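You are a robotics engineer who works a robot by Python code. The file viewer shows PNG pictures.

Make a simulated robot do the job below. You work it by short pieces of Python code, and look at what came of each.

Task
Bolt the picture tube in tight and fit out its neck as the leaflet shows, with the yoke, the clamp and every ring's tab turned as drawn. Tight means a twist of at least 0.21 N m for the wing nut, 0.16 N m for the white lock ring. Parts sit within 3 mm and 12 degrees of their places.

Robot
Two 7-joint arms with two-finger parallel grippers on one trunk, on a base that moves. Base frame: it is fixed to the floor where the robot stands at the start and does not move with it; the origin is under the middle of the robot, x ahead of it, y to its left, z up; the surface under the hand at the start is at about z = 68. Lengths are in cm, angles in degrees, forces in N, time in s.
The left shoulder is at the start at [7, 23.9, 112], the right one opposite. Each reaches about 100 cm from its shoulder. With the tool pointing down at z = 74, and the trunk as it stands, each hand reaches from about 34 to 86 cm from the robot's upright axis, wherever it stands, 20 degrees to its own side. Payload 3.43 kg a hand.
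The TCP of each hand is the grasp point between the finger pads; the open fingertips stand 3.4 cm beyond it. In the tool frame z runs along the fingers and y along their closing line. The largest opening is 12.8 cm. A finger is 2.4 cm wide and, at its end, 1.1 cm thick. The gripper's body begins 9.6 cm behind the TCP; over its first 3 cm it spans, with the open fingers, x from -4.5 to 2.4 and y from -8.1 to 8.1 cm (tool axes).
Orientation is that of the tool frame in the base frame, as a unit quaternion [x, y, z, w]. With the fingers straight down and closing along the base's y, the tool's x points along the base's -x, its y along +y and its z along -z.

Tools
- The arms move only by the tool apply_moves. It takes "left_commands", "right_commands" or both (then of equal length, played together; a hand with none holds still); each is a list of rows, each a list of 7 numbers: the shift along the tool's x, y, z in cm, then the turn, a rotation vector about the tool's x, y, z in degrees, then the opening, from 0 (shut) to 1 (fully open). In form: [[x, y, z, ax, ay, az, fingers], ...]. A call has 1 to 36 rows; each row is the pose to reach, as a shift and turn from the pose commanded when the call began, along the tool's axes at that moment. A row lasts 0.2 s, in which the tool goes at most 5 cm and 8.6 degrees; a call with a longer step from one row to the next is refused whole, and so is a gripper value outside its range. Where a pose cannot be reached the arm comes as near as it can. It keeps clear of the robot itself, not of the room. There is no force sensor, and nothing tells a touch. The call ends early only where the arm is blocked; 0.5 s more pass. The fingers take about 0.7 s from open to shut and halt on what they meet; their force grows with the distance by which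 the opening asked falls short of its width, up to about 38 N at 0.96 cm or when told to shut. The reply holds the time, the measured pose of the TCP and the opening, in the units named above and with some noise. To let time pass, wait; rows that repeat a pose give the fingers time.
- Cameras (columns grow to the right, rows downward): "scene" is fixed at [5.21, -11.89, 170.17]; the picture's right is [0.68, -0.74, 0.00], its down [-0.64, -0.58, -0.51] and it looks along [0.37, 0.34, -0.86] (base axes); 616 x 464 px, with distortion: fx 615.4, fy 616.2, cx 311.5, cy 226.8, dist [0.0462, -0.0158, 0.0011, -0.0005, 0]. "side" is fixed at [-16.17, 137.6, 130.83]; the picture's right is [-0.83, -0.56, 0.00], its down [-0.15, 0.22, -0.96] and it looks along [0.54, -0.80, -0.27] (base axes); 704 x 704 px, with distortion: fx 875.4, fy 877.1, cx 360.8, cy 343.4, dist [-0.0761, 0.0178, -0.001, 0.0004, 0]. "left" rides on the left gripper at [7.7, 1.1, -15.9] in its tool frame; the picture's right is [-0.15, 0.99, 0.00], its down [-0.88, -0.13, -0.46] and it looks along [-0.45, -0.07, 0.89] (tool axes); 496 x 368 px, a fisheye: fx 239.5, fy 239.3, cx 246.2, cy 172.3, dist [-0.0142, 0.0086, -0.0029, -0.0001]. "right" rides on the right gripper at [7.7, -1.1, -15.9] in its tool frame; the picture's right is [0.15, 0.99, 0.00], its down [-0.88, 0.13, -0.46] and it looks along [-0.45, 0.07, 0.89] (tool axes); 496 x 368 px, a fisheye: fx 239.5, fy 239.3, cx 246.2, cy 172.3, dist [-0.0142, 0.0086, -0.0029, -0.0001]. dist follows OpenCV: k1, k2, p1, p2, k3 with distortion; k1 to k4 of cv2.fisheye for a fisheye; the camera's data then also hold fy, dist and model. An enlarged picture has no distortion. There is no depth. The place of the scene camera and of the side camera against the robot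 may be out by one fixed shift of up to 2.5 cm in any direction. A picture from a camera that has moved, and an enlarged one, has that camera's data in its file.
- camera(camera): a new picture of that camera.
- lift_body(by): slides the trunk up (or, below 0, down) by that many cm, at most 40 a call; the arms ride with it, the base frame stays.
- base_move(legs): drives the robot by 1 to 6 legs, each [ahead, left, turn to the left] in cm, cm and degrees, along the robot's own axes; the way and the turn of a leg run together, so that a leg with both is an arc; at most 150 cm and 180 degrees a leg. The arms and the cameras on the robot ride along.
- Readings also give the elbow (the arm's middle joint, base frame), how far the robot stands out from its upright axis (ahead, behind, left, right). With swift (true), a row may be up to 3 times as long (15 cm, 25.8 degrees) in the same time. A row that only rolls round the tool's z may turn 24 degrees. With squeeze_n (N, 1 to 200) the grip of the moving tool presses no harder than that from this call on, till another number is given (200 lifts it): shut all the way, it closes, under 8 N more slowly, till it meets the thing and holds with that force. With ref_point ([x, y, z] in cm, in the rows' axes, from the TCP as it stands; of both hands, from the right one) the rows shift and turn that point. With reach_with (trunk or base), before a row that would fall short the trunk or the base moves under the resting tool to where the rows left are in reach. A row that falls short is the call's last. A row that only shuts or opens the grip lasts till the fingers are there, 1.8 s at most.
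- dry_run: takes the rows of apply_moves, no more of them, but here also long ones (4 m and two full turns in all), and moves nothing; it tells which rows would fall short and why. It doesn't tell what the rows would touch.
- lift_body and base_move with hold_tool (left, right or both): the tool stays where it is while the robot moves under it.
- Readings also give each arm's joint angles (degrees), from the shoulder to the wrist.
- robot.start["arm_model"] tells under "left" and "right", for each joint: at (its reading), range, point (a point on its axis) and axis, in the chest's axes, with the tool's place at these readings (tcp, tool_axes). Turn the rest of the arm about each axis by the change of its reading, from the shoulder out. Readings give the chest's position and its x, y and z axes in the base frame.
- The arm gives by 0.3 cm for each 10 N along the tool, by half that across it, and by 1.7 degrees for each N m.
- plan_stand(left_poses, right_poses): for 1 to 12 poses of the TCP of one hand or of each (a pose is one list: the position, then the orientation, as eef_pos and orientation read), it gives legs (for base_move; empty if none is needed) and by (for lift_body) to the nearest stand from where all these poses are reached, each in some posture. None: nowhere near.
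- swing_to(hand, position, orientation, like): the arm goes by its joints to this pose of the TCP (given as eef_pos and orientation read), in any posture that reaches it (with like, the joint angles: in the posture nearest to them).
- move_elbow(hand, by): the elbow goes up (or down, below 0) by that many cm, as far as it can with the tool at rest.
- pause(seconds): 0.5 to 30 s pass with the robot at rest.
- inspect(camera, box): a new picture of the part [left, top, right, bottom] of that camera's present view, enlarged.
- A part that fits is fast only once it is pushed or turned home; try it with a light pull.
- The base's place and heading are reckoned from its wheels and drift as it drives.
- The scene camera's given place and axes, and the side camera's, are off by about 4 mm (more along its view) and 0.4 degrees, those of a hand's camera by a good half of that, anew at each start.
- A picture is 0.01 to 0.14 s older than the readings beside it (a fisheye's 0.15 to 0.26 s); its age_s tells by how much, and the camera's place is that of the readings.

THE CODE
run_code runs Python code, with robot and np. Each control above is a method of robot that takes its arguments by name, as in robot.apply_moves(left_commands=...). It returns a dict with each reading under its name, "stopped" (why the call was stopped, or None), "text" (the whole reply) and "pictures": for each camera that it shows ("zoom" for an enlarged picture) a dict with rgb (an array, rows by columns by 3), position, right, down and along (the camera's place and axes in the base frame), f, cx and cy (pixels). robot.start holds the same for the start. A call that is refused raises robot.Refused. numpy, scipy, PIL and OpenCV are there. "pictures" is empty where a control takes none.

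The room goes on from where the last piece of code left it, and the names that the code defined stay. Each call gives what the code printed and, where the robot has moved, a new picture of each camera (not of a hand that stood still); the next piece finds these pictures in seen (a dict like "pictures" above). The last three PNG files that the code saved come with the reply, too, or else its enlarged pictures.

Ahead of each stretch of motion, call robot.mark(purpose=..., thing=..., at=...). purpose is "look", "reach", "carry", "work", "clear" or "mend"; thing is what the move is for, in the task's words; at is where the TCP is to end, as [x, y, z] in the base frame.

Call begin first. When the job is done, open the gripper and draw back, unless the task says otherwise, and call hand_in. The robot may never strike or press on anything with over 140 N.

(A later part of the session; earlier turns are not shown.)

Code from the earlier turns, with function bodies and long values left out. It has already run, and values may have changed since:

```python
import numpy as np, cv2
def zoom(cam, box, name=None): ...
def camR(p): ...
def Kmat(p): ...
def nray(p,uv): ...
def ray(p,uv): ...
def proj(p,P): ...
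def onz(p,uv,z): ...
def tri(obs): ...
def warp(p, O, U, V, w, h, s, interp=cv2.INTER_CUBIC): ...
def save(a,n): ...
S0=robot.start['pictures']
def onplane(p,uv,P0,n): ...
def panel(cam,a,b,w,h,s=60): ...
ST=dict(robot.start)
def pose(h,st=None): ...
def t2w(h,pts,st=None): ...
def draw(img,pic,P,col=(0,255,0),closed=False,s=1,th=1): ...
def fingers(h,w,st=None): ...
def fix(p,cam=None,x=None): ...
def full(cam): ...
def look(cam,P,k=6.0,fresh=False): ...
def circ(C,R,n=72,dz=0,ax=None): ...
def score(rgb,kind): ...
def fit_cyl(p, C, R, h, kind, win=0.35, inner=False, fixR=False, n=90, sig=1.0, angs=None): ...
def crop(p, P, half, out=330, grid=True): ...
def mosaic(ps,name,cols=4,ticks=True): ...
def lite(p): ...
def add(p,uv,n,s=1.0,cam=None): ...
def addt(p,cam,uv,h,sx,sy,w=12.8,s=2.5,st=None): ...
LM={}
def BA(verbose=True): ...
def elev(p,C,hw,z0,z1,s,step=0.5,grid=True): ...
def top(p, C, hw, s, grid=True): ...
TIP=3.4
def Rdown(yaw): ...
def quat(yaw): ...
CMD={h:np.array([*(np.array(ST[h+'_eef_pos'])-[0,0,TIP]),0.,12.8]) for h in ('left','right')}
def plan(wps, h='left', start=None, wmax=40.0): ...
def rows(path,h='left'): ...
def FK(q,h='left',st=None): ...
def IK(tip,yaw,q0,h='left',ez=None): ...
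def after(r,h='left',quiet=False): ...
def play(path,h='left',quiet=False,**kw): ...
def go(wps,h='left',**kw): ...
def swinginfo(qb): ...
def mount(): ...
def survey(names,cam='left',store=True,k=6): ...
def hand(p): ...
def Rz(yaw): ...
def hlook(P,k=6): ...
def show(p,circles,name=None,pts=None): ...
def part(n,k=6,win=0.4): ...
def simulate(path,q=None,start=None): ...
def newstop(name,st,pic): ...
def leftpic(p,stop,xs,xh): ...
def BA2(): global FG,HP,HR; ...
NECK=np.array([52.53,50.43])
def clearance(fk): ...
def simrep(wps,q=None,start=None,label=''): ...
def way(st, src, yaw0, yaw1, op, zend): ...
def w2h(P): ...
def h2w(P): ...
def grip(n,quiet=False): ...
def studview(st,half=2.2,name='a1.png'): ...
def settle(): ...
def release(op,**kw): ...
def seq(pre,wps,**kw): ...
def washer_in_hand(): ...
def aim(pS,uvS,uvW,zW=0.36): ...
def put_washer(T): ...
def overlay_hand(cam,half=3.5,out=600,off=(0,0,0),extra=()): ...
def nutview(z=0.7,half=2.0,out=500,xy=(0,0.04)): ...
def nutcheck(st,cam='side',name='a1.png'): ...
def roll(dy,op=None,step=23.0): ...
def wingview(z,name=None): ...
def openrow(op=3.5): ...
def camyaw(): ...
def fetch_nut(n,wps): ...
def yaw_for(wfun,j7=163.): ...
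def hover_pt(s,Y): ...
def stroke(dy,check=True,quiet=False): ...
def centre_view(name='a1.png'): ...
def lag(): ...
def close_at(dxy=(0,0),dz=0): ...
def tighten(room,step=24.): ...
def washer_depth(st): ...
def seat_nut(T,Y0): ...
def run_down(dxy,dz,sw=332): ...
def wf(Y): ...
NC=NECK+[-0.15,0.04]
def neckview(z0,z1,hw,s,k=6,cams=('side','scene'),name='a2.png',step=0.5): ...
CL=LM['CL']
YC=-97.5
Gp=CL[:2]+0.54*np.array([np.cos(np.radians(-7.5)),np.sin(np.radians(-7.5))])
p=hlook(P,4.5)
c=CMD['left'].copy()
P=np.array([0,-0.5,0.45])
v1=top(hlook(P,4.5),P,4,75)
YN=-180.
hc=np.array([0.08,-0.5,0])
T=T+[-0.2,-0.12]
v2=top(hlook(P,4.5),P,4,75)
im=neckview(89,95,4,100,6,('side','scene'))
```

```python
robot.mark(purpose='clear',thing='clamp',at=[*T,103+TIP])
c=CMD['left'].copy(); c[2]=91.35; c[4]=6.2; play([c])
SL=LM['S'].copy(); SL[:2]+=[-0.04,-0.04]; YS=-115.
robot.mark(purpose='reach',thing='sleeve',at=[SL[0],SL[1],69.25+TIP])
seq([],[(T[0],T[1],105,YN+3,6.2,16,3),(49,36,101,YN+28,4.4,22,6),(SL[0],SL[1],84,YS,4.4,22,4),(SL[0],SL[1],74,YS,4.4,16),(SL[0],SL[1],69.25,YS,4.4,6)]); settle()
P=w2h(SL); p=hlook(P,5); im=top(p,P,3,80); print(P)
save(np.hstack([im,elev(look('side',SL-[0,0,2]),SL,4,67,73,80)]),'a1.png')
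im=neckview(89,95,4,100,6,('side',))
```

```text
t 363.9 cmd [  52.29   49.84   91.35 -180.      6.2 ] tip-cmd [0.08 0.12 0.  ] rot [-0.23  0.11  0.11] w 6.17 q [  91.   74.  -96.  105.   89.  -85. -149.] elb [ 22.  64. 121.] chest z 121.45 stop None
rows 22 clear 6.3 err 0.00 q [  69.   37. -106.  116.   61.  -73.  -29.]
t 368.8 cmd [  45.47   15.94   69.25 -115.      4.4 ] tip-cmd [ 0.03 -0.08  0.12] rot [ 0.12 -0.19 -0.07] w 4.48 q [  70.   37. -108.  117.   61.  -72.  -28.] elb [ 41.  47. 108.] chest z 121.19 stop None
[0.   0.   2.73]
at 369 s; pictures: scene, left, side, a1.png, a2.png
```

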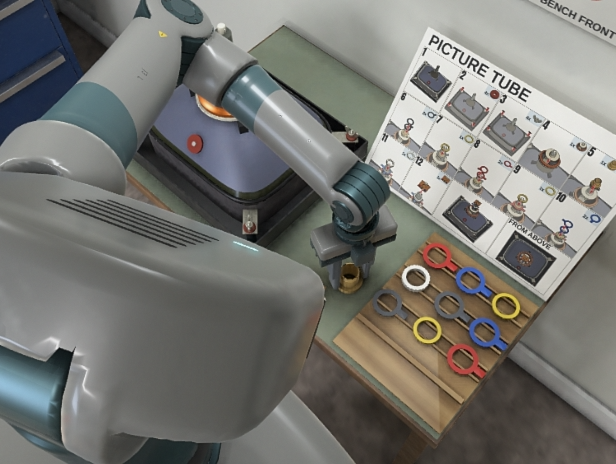

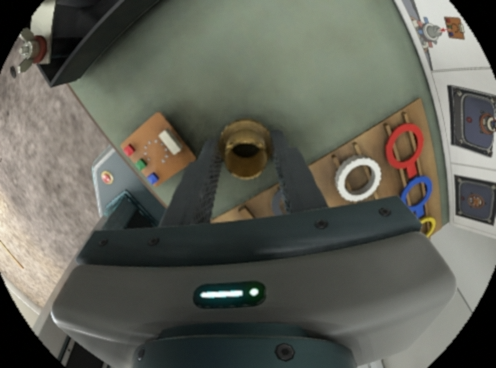

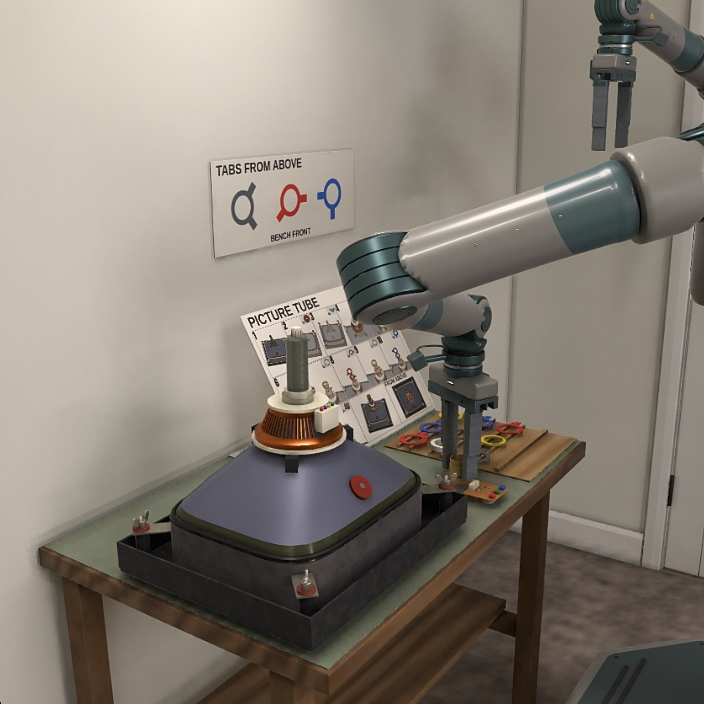

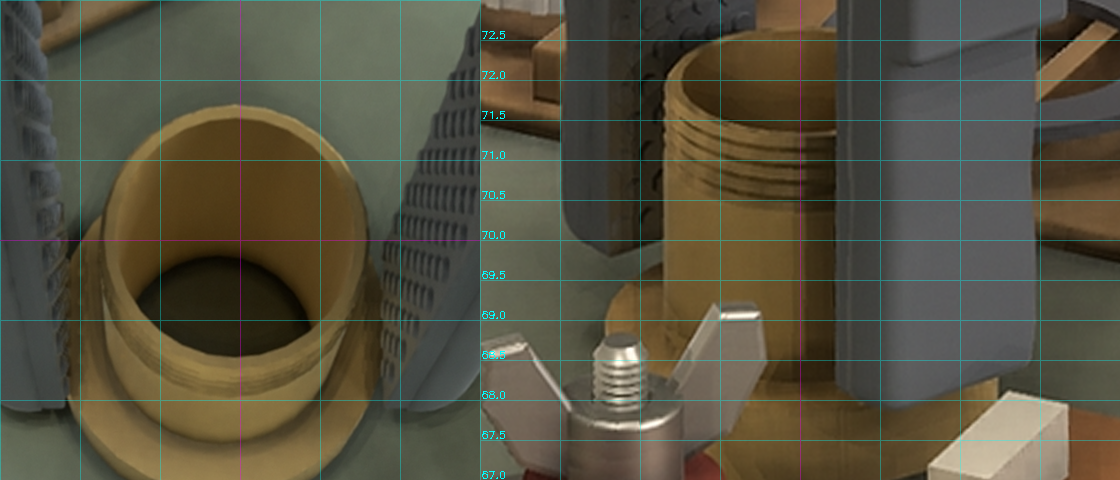

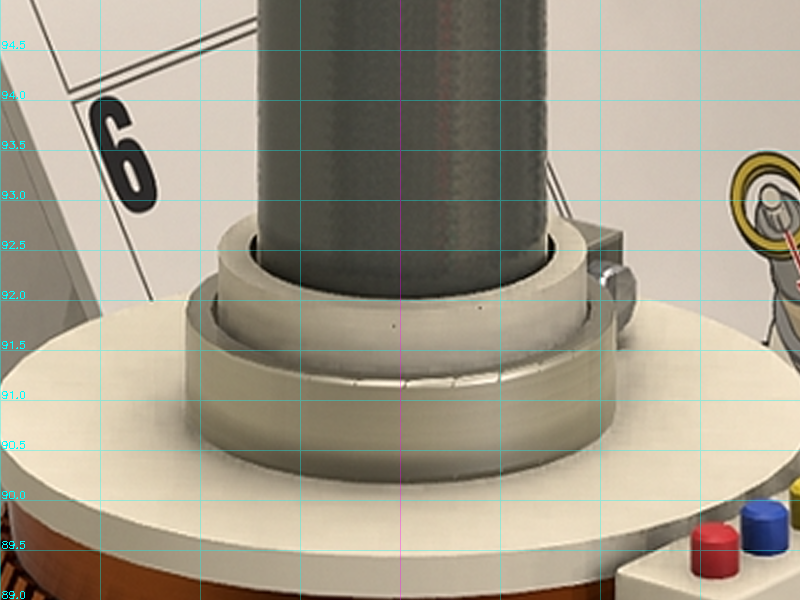

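```python
grip(35)
YN=-90.; hc=np.array([0.04,0.04,0]); T=NECK+[-0.18,0.0]-(Rz(YN)@hc)[:2]; c=CMD['left'].copy()
robot.mark(purpose='carry',thing='sleeve',at=[*T,93.7+TIP])
seq([],[(c[0],c[1],84,YS+3,0,14,5),(50,41,105,YN-3,0,22,4),(T[0],T[1],104.5,YN,0,14,1.2),(T[0],T[1],101.6,YN,0,5)]); settle()
P=np.array([0.04,0.04,2.7]); save(top(hlook(P,5),P,3,100),'a1.png')
im=neckview(97,105,4,80,6,('side','scene'))
```

```text
t 369.8 cmd [  45.47   15.94   69.25 -115.      0.  ] tip-cmd [ 0.07 -0.05  0.11] rot [ 0.22 -0.13 -0.07] w 3.31 q [  70.   37. -108.  117.   61.  -72.  -28.] elb [ 41.  47. 108.] chest z 121.2 stop None
rows 20 clear 7.3 err 0.00 q [102.  74. -93. 103.  95. -97. -61.]
t 374.4 cmd [ 52.31  50.47 101.6  -90.     0.  ] tip-cmd [-0.01 -0.01 -0.27] rot [ 0.    0.   -0.16] w 3.31 q [100.  74. -92. 104.  95. -97. -60.] elb [ 22.  64. 124.] chest z 121.49 stop None
at 375 s; pictures: scene, left, side, a1.png, a2.png
```

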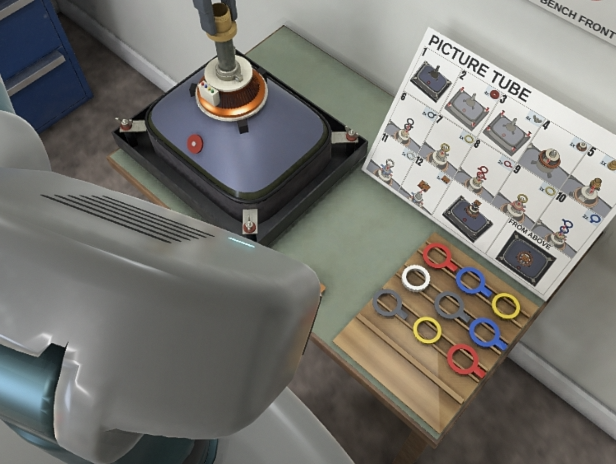

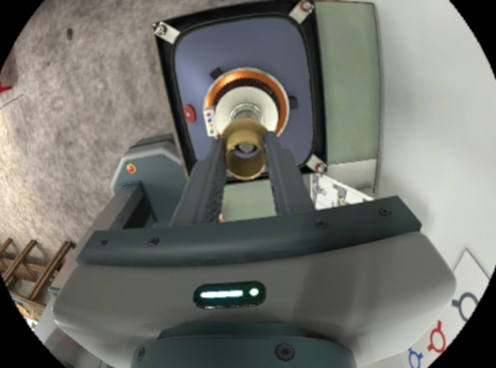

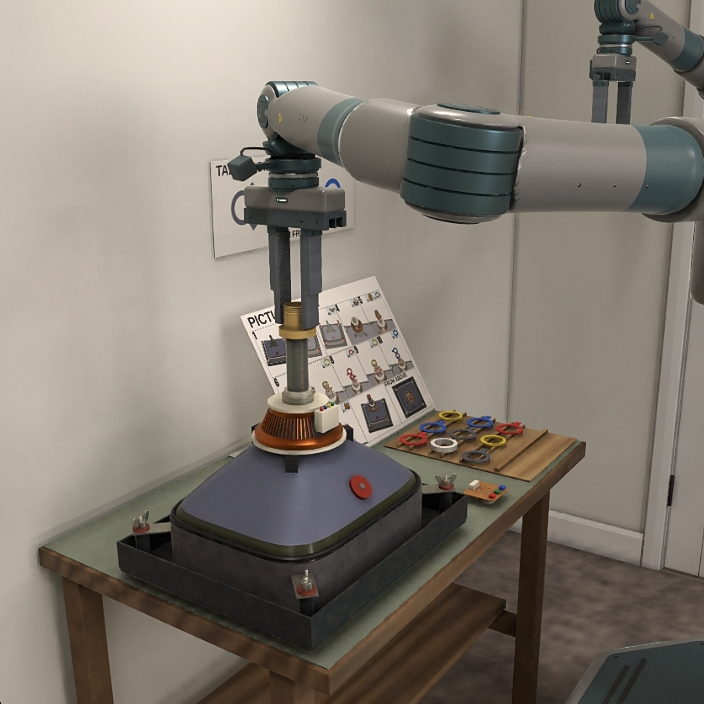

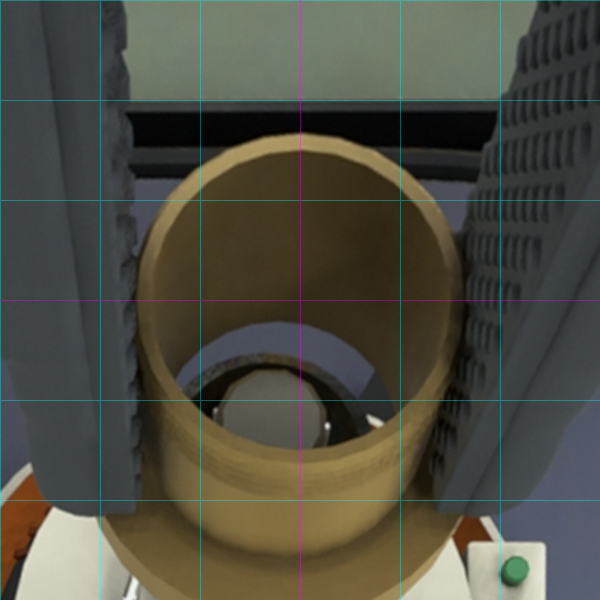

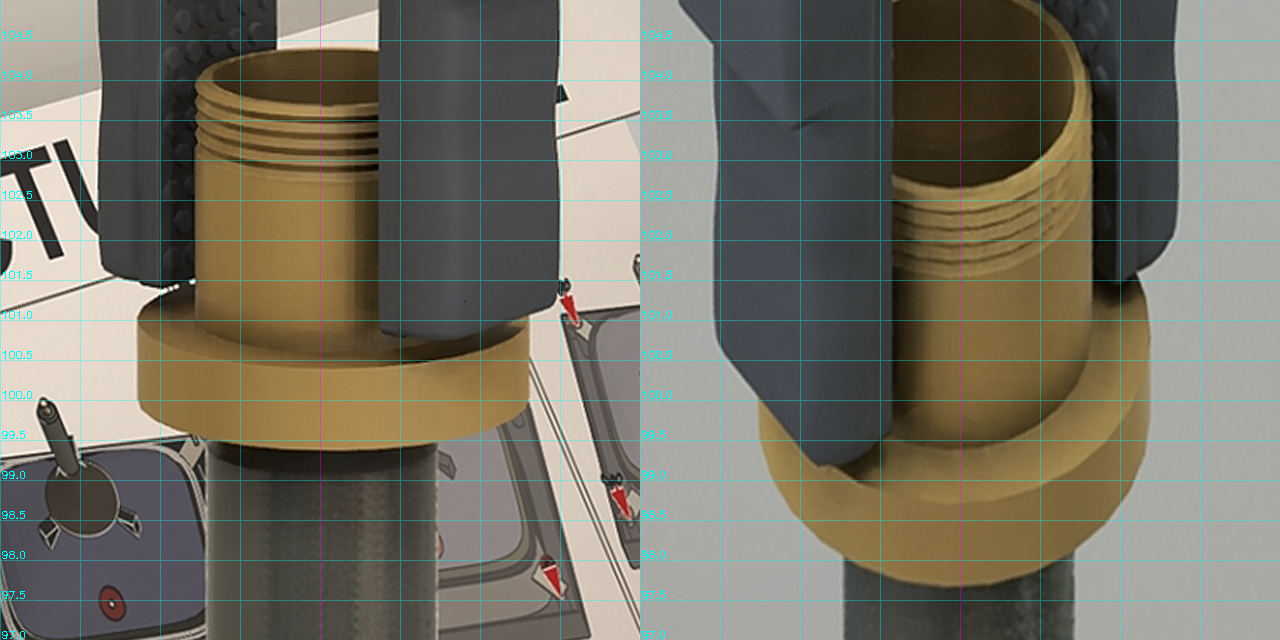

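```python
T=T+[0.12,0.06]
go([(T[0],T[1],101.4,YN,0,1.2),(T[0],T[1],100.3,YN,0,2.5),(T[0],T[1],95,YN,0,5),(T[0],T[1],93.45,YN,0,2)]); settle()
save(top(hlook(P,5),P,3,100),'a1.png')
im=neckview(90,98,4,80,6,('side','scene'))
```

```text
t 377.7 cmd [ 52.43  50.53  93.45 -90.     0.  ] tip-cmd [ 0.16 -0.03  0.51] rot [-0.08 -0.08 -0.16] w 3.31 q [ 92.  75. -94. 105.  90. -88. -60.] elb [ 22.  65. 122.] chest z 121.64 stop None
at 378 s; pictures: scene, left, side, a1.png, a2.png
```

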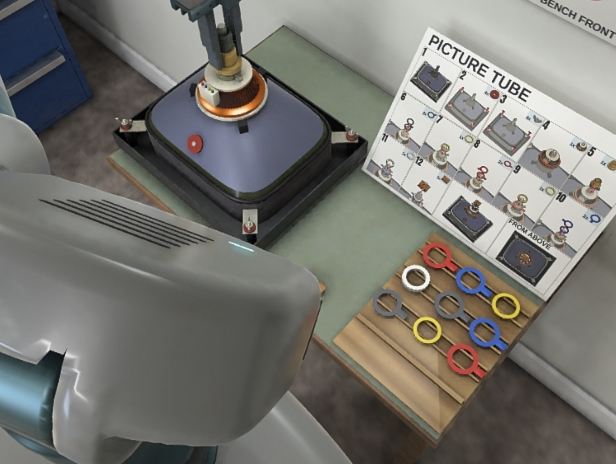

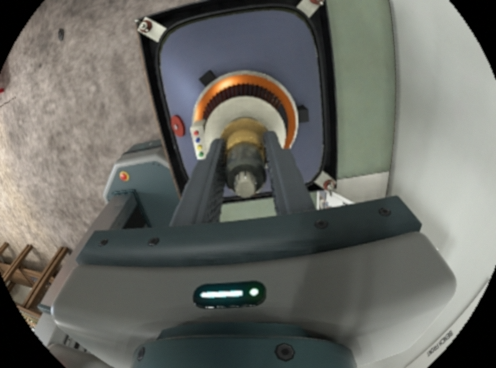

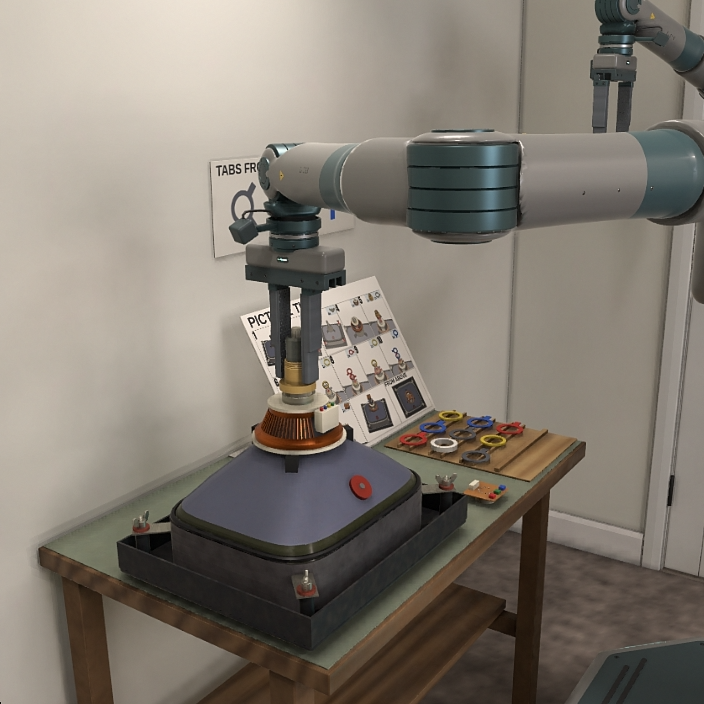

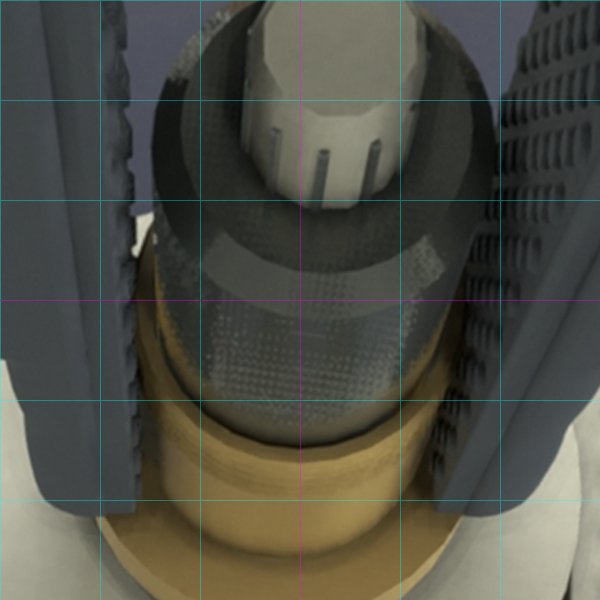

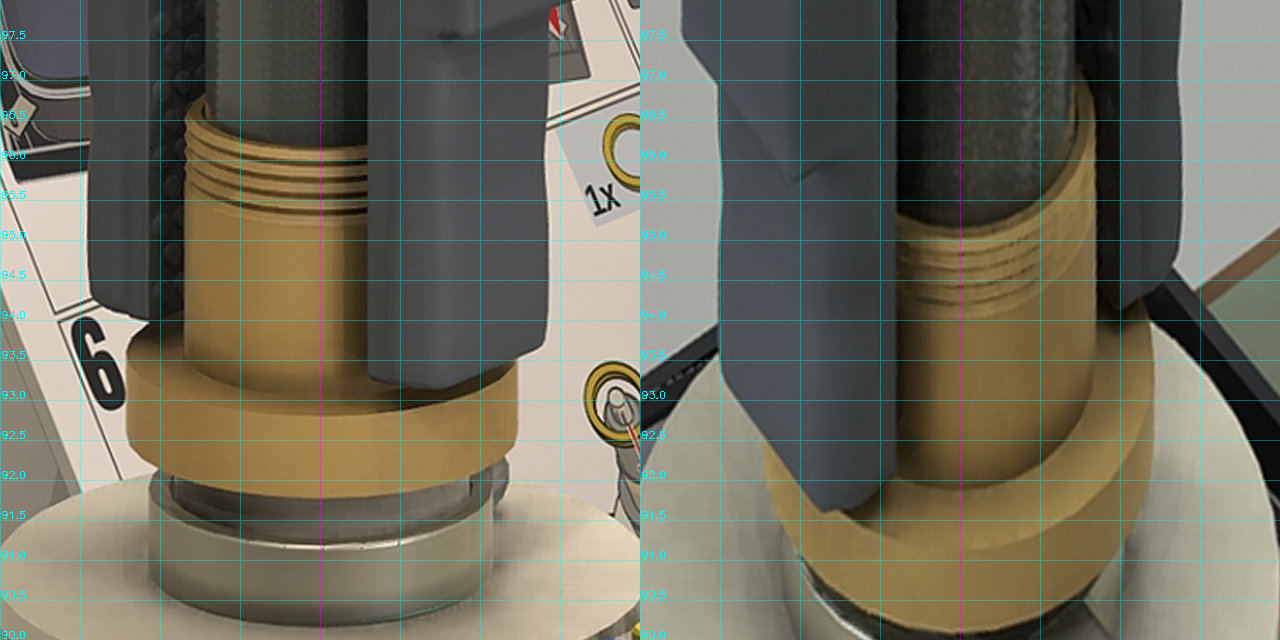

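```python
robot.mark(purpose='work',thing='sleeve',at=[*T,94.3+TIP])
i0=neckview(90,98,4,80,6,('side',))
go([(T[0],T[1],94.3,YN,0,2)]); settle()
i1=neckview(90,98,4,80,6,('side',)); save(np.hstack([i0,i1]),'a2.png')
```

```text
t 379.0 cmd [ 52.43  50.53  94.3  -90.     0.  ] tip-cmd [ 0.17 -0.02 -0.34] rot [ 0.    0.   -0.16] w 3.31 q [ 92.  75. -94. 105.  90. -88. -60.] elb [ 21.  65. 122.] chest z 121.36 stop None
at 379 s; pictures: scene, side, a2.png
```

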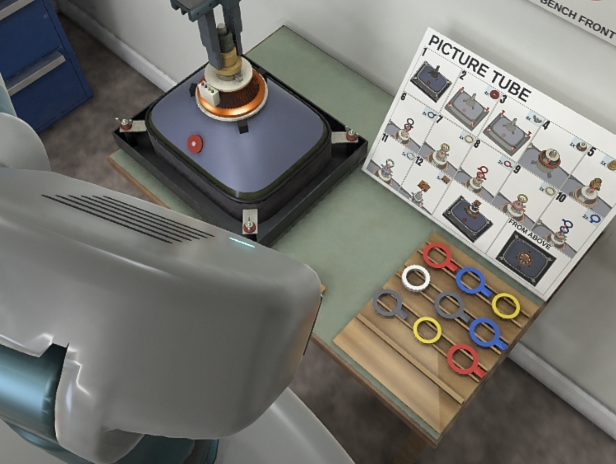

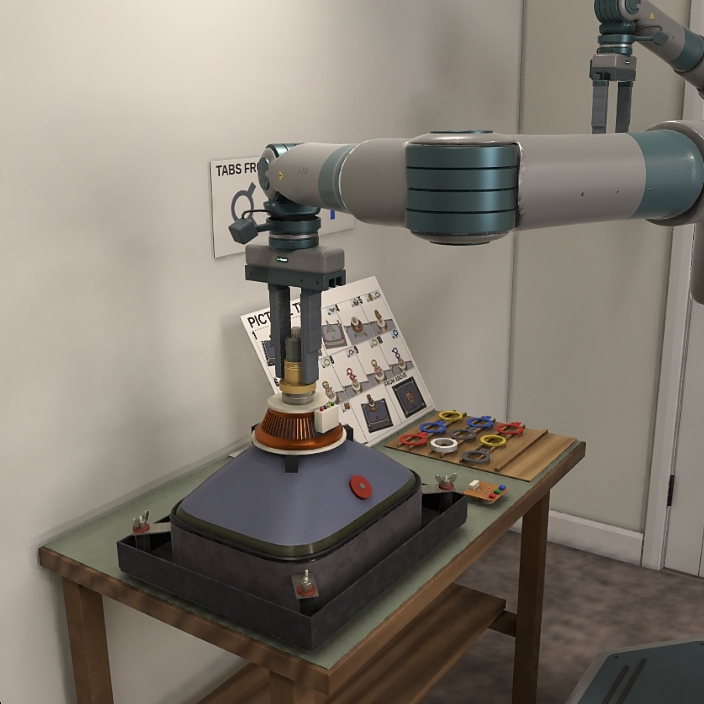

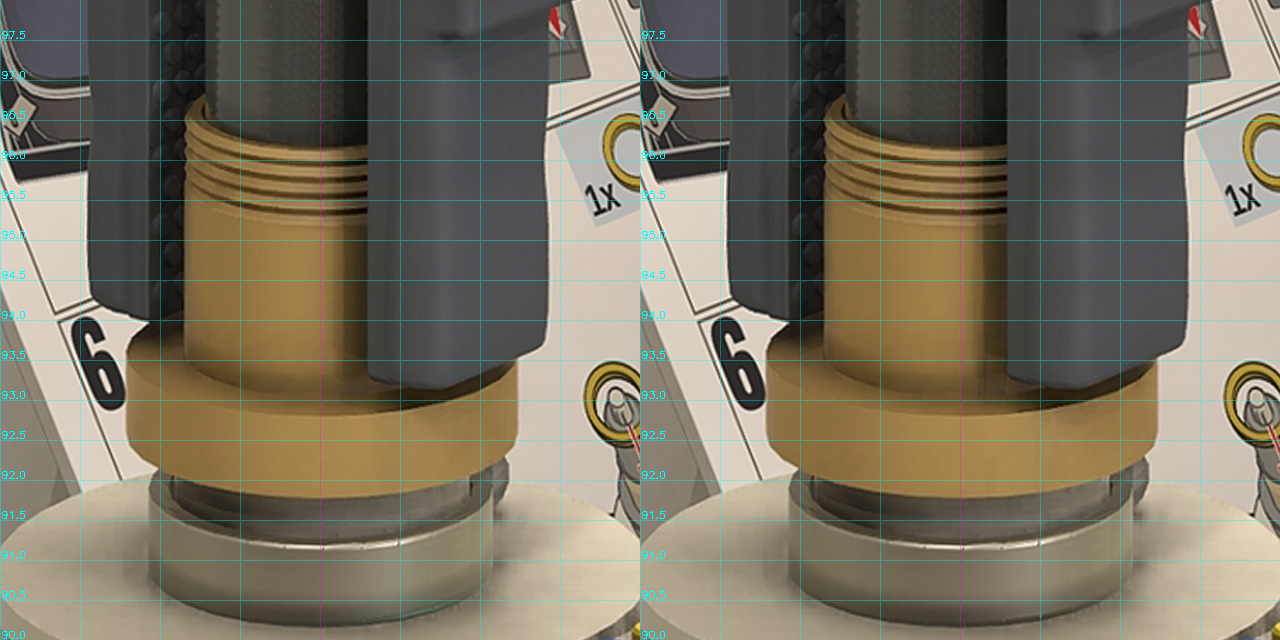

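```python
C0=np.array([53.3,-0.5,69.08]); p=look('scene',C0,3.2); im=top(p,C0,12,45,grid=False)
for n in ('G1','G2','Y1','Y2','R1','R2','B1','B2','L'):
    u=int((C0[1]+12-LM[n][1])*45); v=int((C0[0]+12-LM[n][0])*45); cv2.putText(im,n,(u-10,v+5),0,0.5,(255,255,255),1)
save(im,'a1.png')
C1=np.array([*LM['G2'][:2],69.08]); save(top(look('scene',C1),C1,5,70),'a2.png')
save(elev(look('side',LM['G1']),LM['G1'],3.5,67.5,71,140,step=0.25),'a3.png')
```

```text
at 379 s; pictures: a1.png, a2.png, a3.png
```

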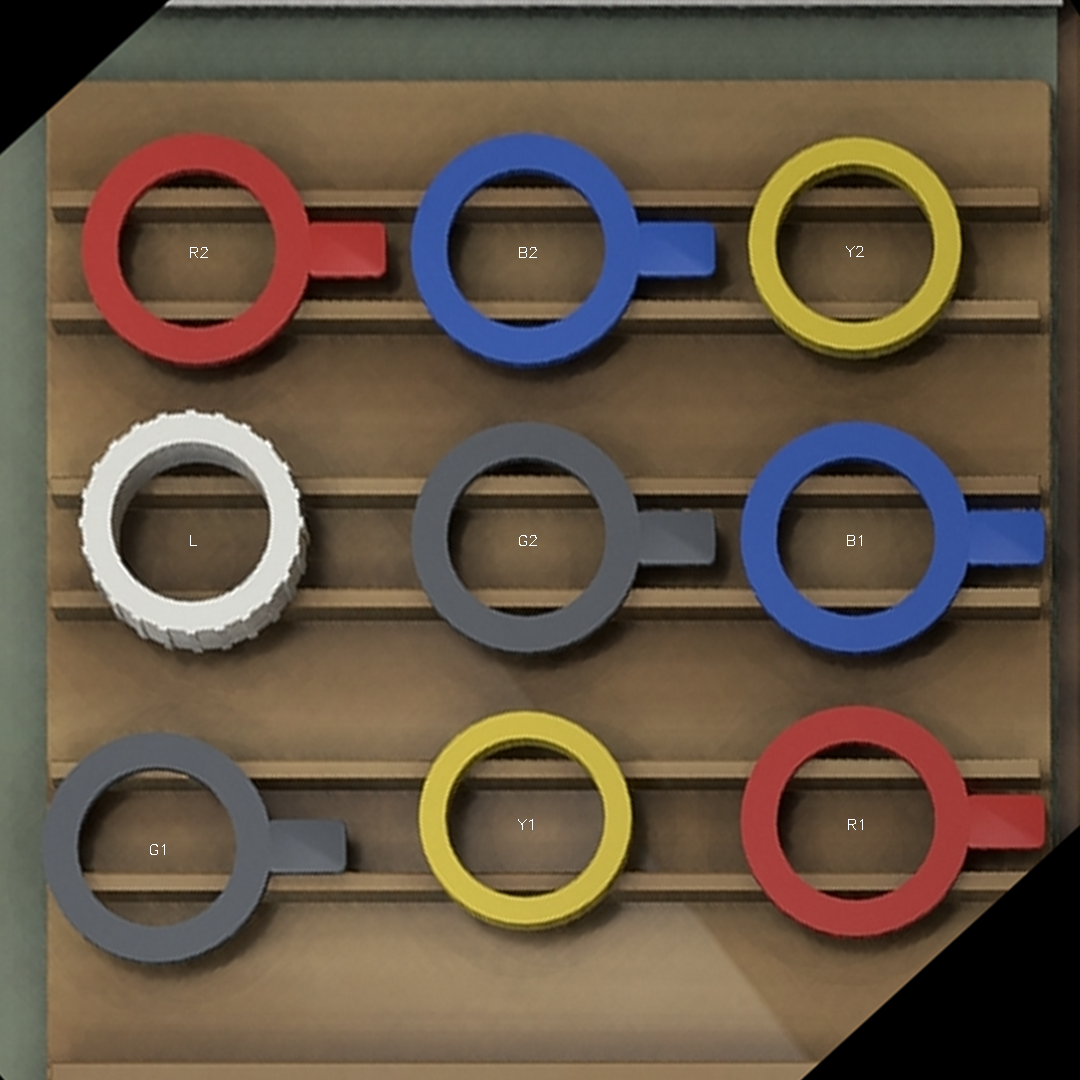

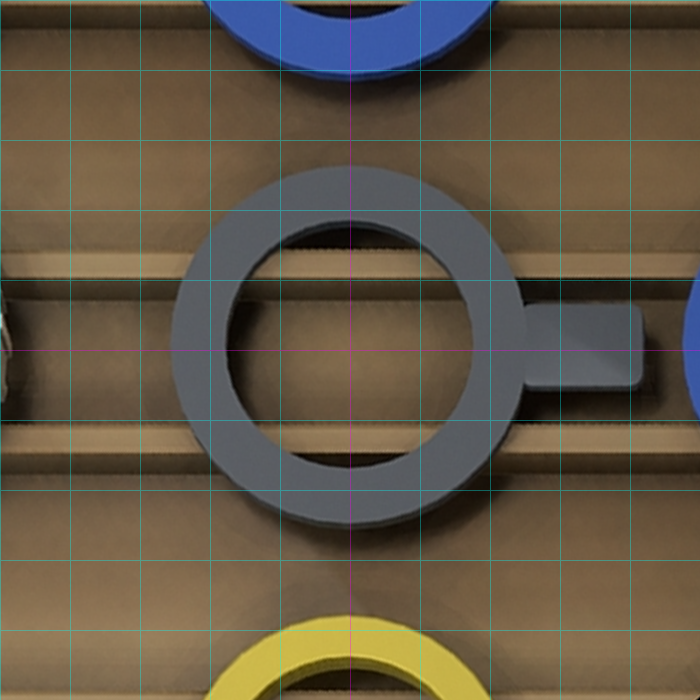

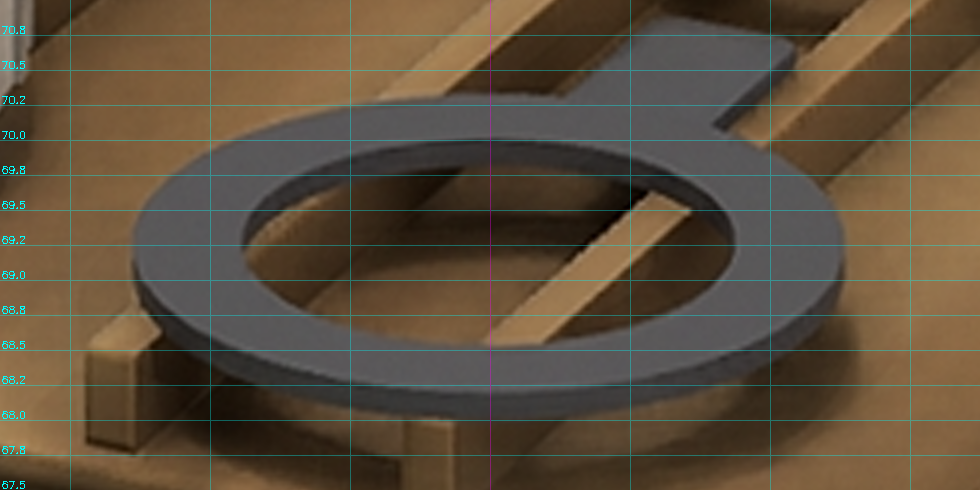

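```python
KIND={'W':('red',1.1,0.4),'R':('red',2.55,0.2),'B':('blue',2.55,0.2),'G':('grey',2.55,0.2),'Y':('yellow',2.37,0.4),'L':('white',2.42,0.9)}
SLV=np.array([52.50,50.425]); STOPZ=96.62
def leave_neck(op,yaw1):
    c=CMD['left']; return [(c[0],c[1],104.5,c[3],op,16,3),(50.5,37,101.5,c[3]+0.35*(yaw1-c[3]),op,22,6)]
def fetch_ring(n,yaw,a_end=None,op=5.9,zc=68.82,thing='ring'):
    # a_end: yaw at which the fingers close, after a slanted descent at yaw
    C=LM[n]; robot.mark(purpose='reach',thing=thing,at=[C[0],C[1],zc+TIP])
    w=leave_neck(CMD['left'][4],yaw)+[(C[0],C[1],80,yaw,op,22,4),(C[0],C[1],72,yaw,op,14)]
    if a_end is None: seq([],w+[(C[0],C[1],zc,yaw,op,5)])
    else: seq([],w[:-1]+[(C[0],C[1],70.6,yaw,op,12)]); settle()
def ring_in_hand(n,z=0.38):
    kd,R,h=KIND[n[0]]; P=np.array([0,0.04,z]); p=hlook(P,3.6); return p,top(p,P+[0.8,0,h/2],4.5,55)
def to_neck(YN,hc,zc,thing,off=(-0.1,0.05)):
    c=CMD['left'].copy(); T=SLV+off-(Rz(YN)@np.r_[hc,0])[:2]; D=YN-c[3]
    robot.mark(purpose='carry',thing=thing,at=[*T,95+TIP])
    seq([],[(c[0],c[1],71.5,c[3],0,8,1),(c[0],c[1],80,c[3]+0.1*D,0,16,5),(51.5,40,104,c[3]+0.92*D,0,22,4),(T[0],T[1],103.5,YN,0,14,1.2),(T[0],T[1],99.5,YN,0,6),(T[0],T[1],zc,YN,0,4)]); settle(); return T
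robot.mark(purpose='clear',thing='sleeve',at=[*T,103+TIP])
c=CMD['left'].copy(); c[2]=94.05; c[4]=4.4; play([c])
fetch_ring('G1',-90,thing='grey ring'); grip(14)
p,v1=ring_in_hand('G1'); e1=elev(look('side',LM['G1']),LM['G1'],4.5,67.5,73,90)
save(np.hstack([v1,e1]),'a1.png')
assert 4.9<ST['left_width']<5.2
T=to_neck(-40,[0,0.04],97.0,'grey ring')
im=neckview(94,100,4,100,6,('side','scene'))
p,v2=ring_in_hand('G1'); save(v2,'a3.png')
```

```text
t 380.2 cmd [ 52.43  50.53  94.05 -90.     4.4 ] tip-cmd [0.08 0.02 0.01] rot [ 0.    0.   -0.16] w 4.41 q [ 92.  75. -94. 105.  90. -88. -60.] elb [ 21.  64. 122.] chest z 121.4 stop None
rows 22 clear 7.5 err 0.00 q [  69.   26. -105.  110.   62.  -75.    0.]
t 385.0 cmd [ 46.41   7.97  68.82 -90.     5.9 ] tip-cmd [ 0.01 -0.07 -0.12] rot [ 0.08 -0.08 -0.  ] w 5.92 q [  70.   26. -107.  111.   62.  -74.    2.] elb [ 44.  40. 107.] chest z 121.35 stop None
t 386.9 cmd [ 46.41   7.97  68.82 -90.     0.  ] tip-cmd [ 0.07 -0.04 -0.03] rot [ 0.16  0.   -0.  ] w 4.8 q [  70.   26. -107.  111.   63.  -74.    2.] elb [ 44.  40. 107.] chest z 121.34 stop None
Traceback (most recent call last):
  File "code92", line 23, in <module>
    assert 4.9<ST['left_width']<5.2
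           ^^^^^^^^^^^^^^^^^^^^^^^^
AssertionError
at 387 s; pictures: scene, left, side, a1.png
```

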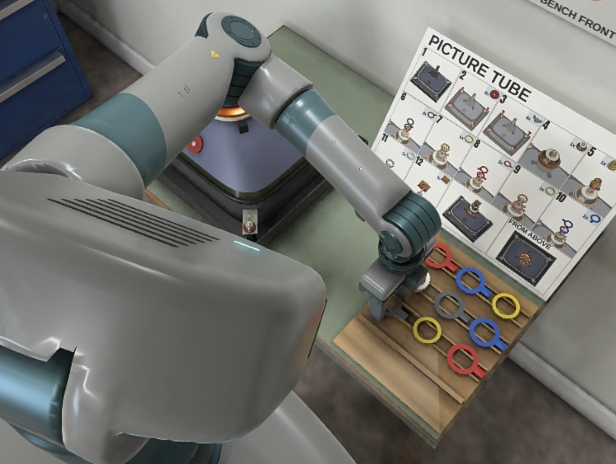

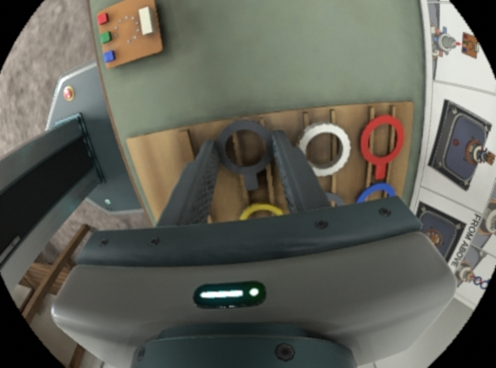

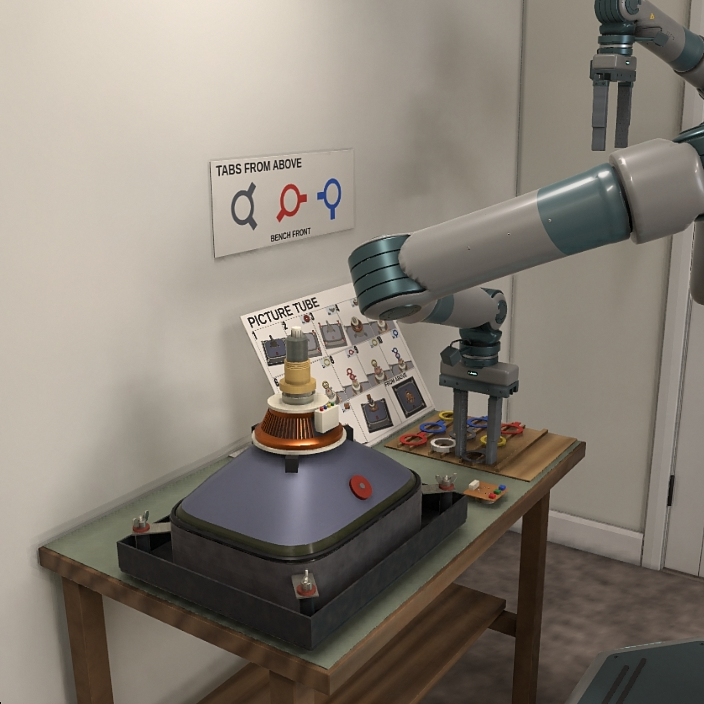

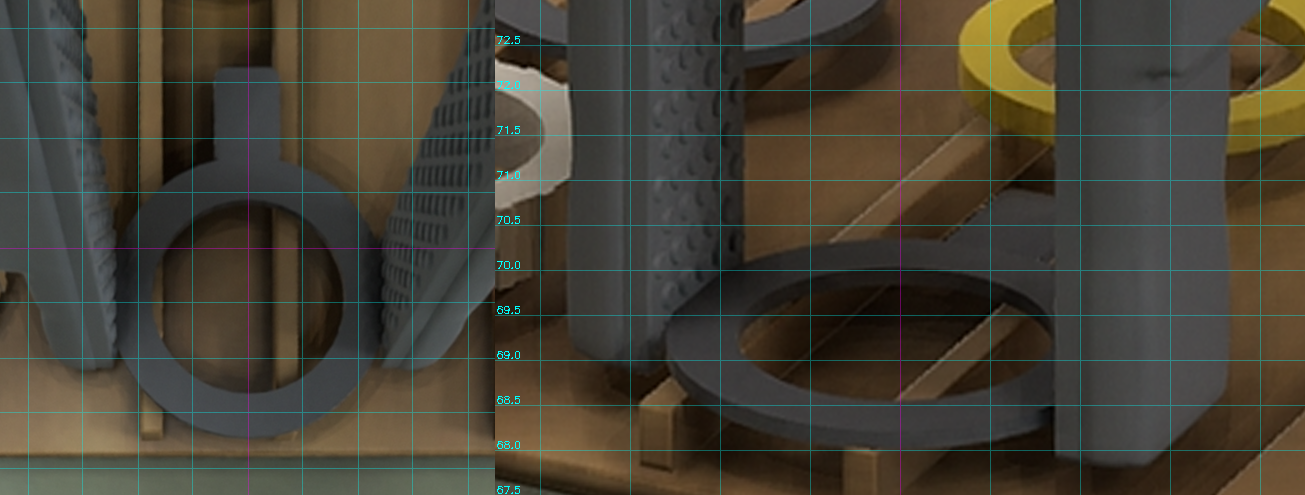

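```python
T=to_neck(-40,[-0.05,0.04],97.0,'grey ring')
im=neckview(94,100,4,100,6,('side','scene'))
p,v2=ring_in_hand('G1',0.27); save(v2,'a3.png')
```

```text
rows 24 clear 7.8 err 0.00 q [ 96.  74. -93. 104.  92. -92. -10.]
t 392.3 cmd [ 52.41  50.41  97.   -40.     0.  ] tip-cmd [ 0.02 -0.02 -0.13] rot [ 0.07 -0.15  0.01] w 4.8 q [ 95.  75. -92. 105.  92. -92. -10.] elb [ 22.  64. 123.] chest z 121.43 stop None
at 393 s; pictures: scene, left, side, a2.png, a3.png
```

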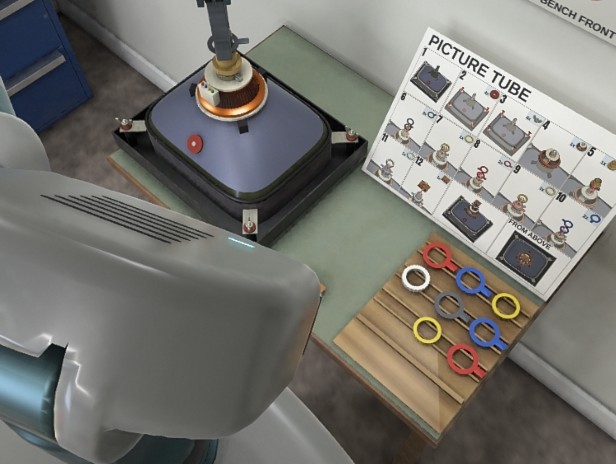

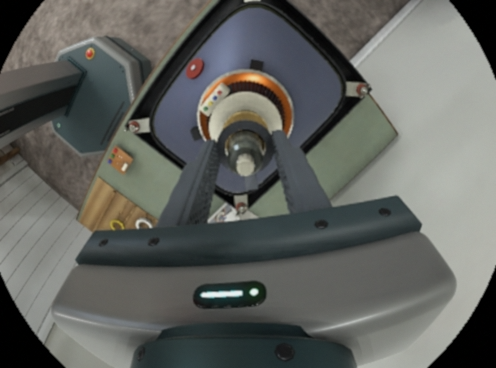

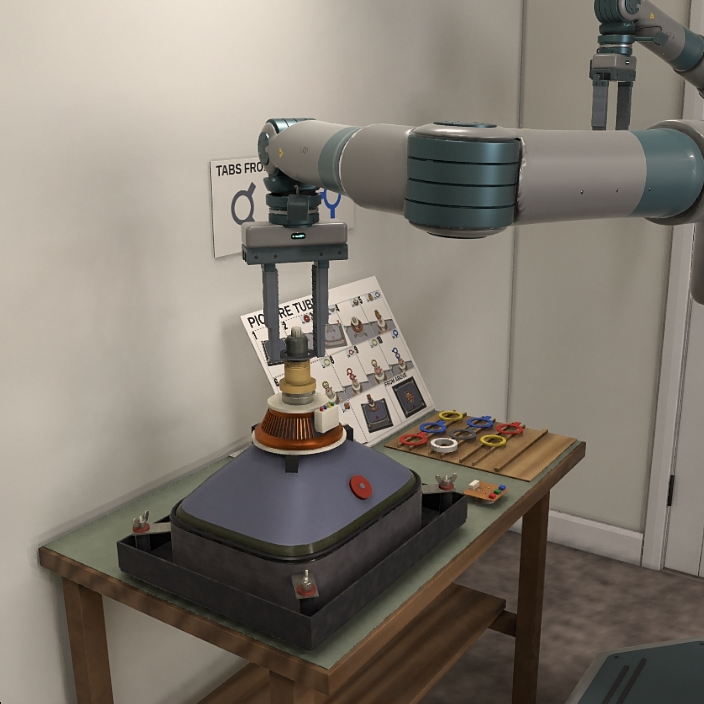

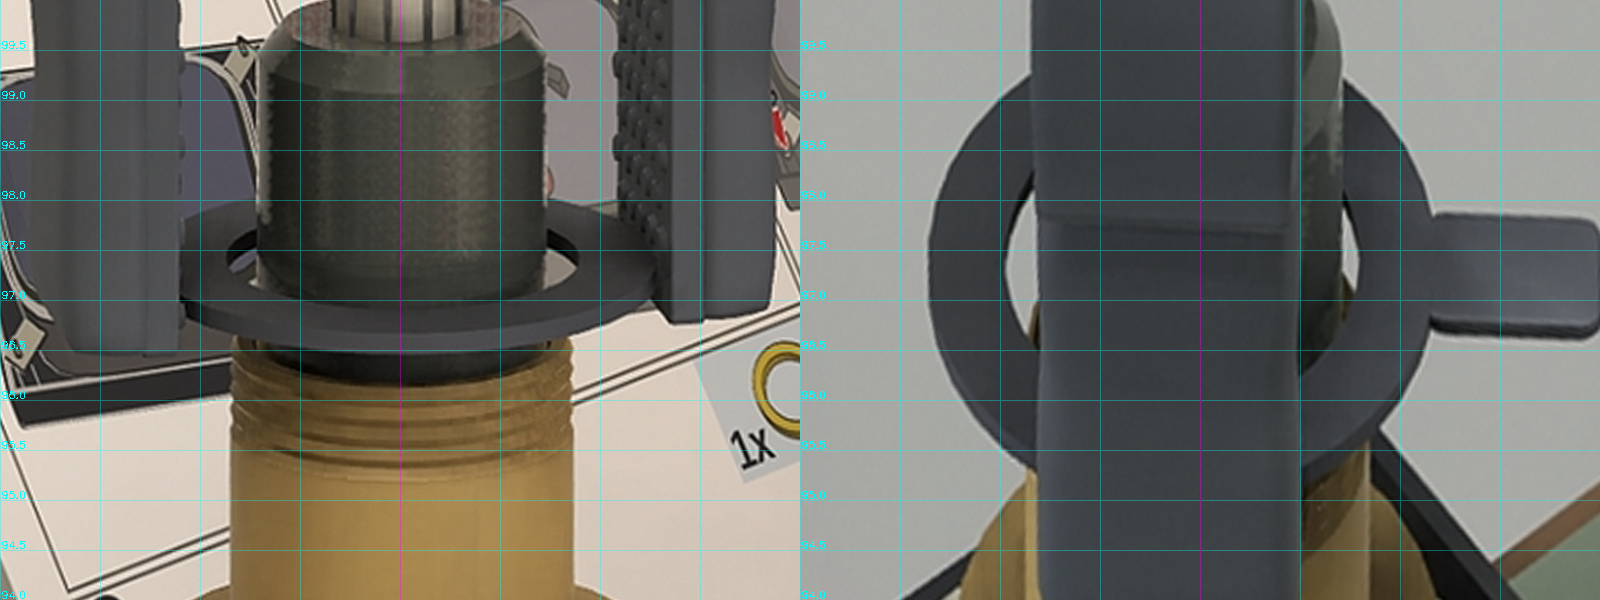

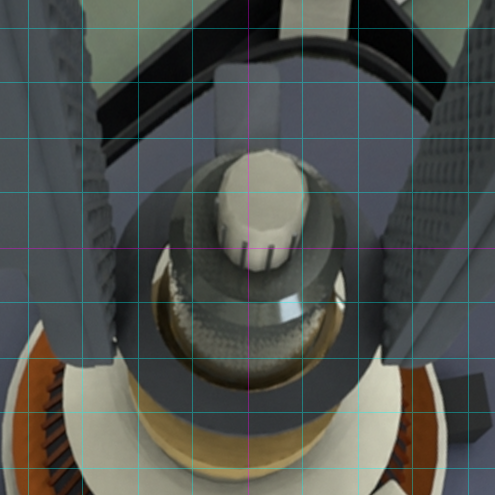

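```python
def corr(side_px,scene_px,s=100.):
    # offsets of the part from the sleeve, in px to the right in the two upright views -> shift that cancels them
    A=[]
    for cm in ('side','scene'):
        d=NECK-fix(S0[cm],cm)['position'][:2]; d/=np.linalg.norm(d); A.append([d[1],-d[0]])
    return -np.linalg.solve(np.array(A),np.array([side_px,scene_px])/s)
def slide(T,zc):
    c=CMD['left'].copy()
    go([(T[0],T[1],c[2]-0.15,c[3],0,1.0),(T[0],T[1],c[2]-1.1,c[3],0,2),(T[0],T[1],zc,c[3],0,3.5)])
d=corr(1,-15.5); print(d); T=T+d
slide(T,93.75); settle()
im=neckview(92,98,4,100,6,('side','scene'))
```

```text
[ 0.11 -0.12]
t 394.8 cmd [ 52.52  50.29  93.75 -40.     0.  ] tip-cmd [ 0.01  0.03 -0.01] rot [ 0.22 -0.08  0.01] w 4.8 q [ 92.  75. -93. 105.  90. -88. -10.] elb [ 21.  65. 122.] chest z 121.43 stop None
at 395 s; pictures: scene, left, side, a2.png
```

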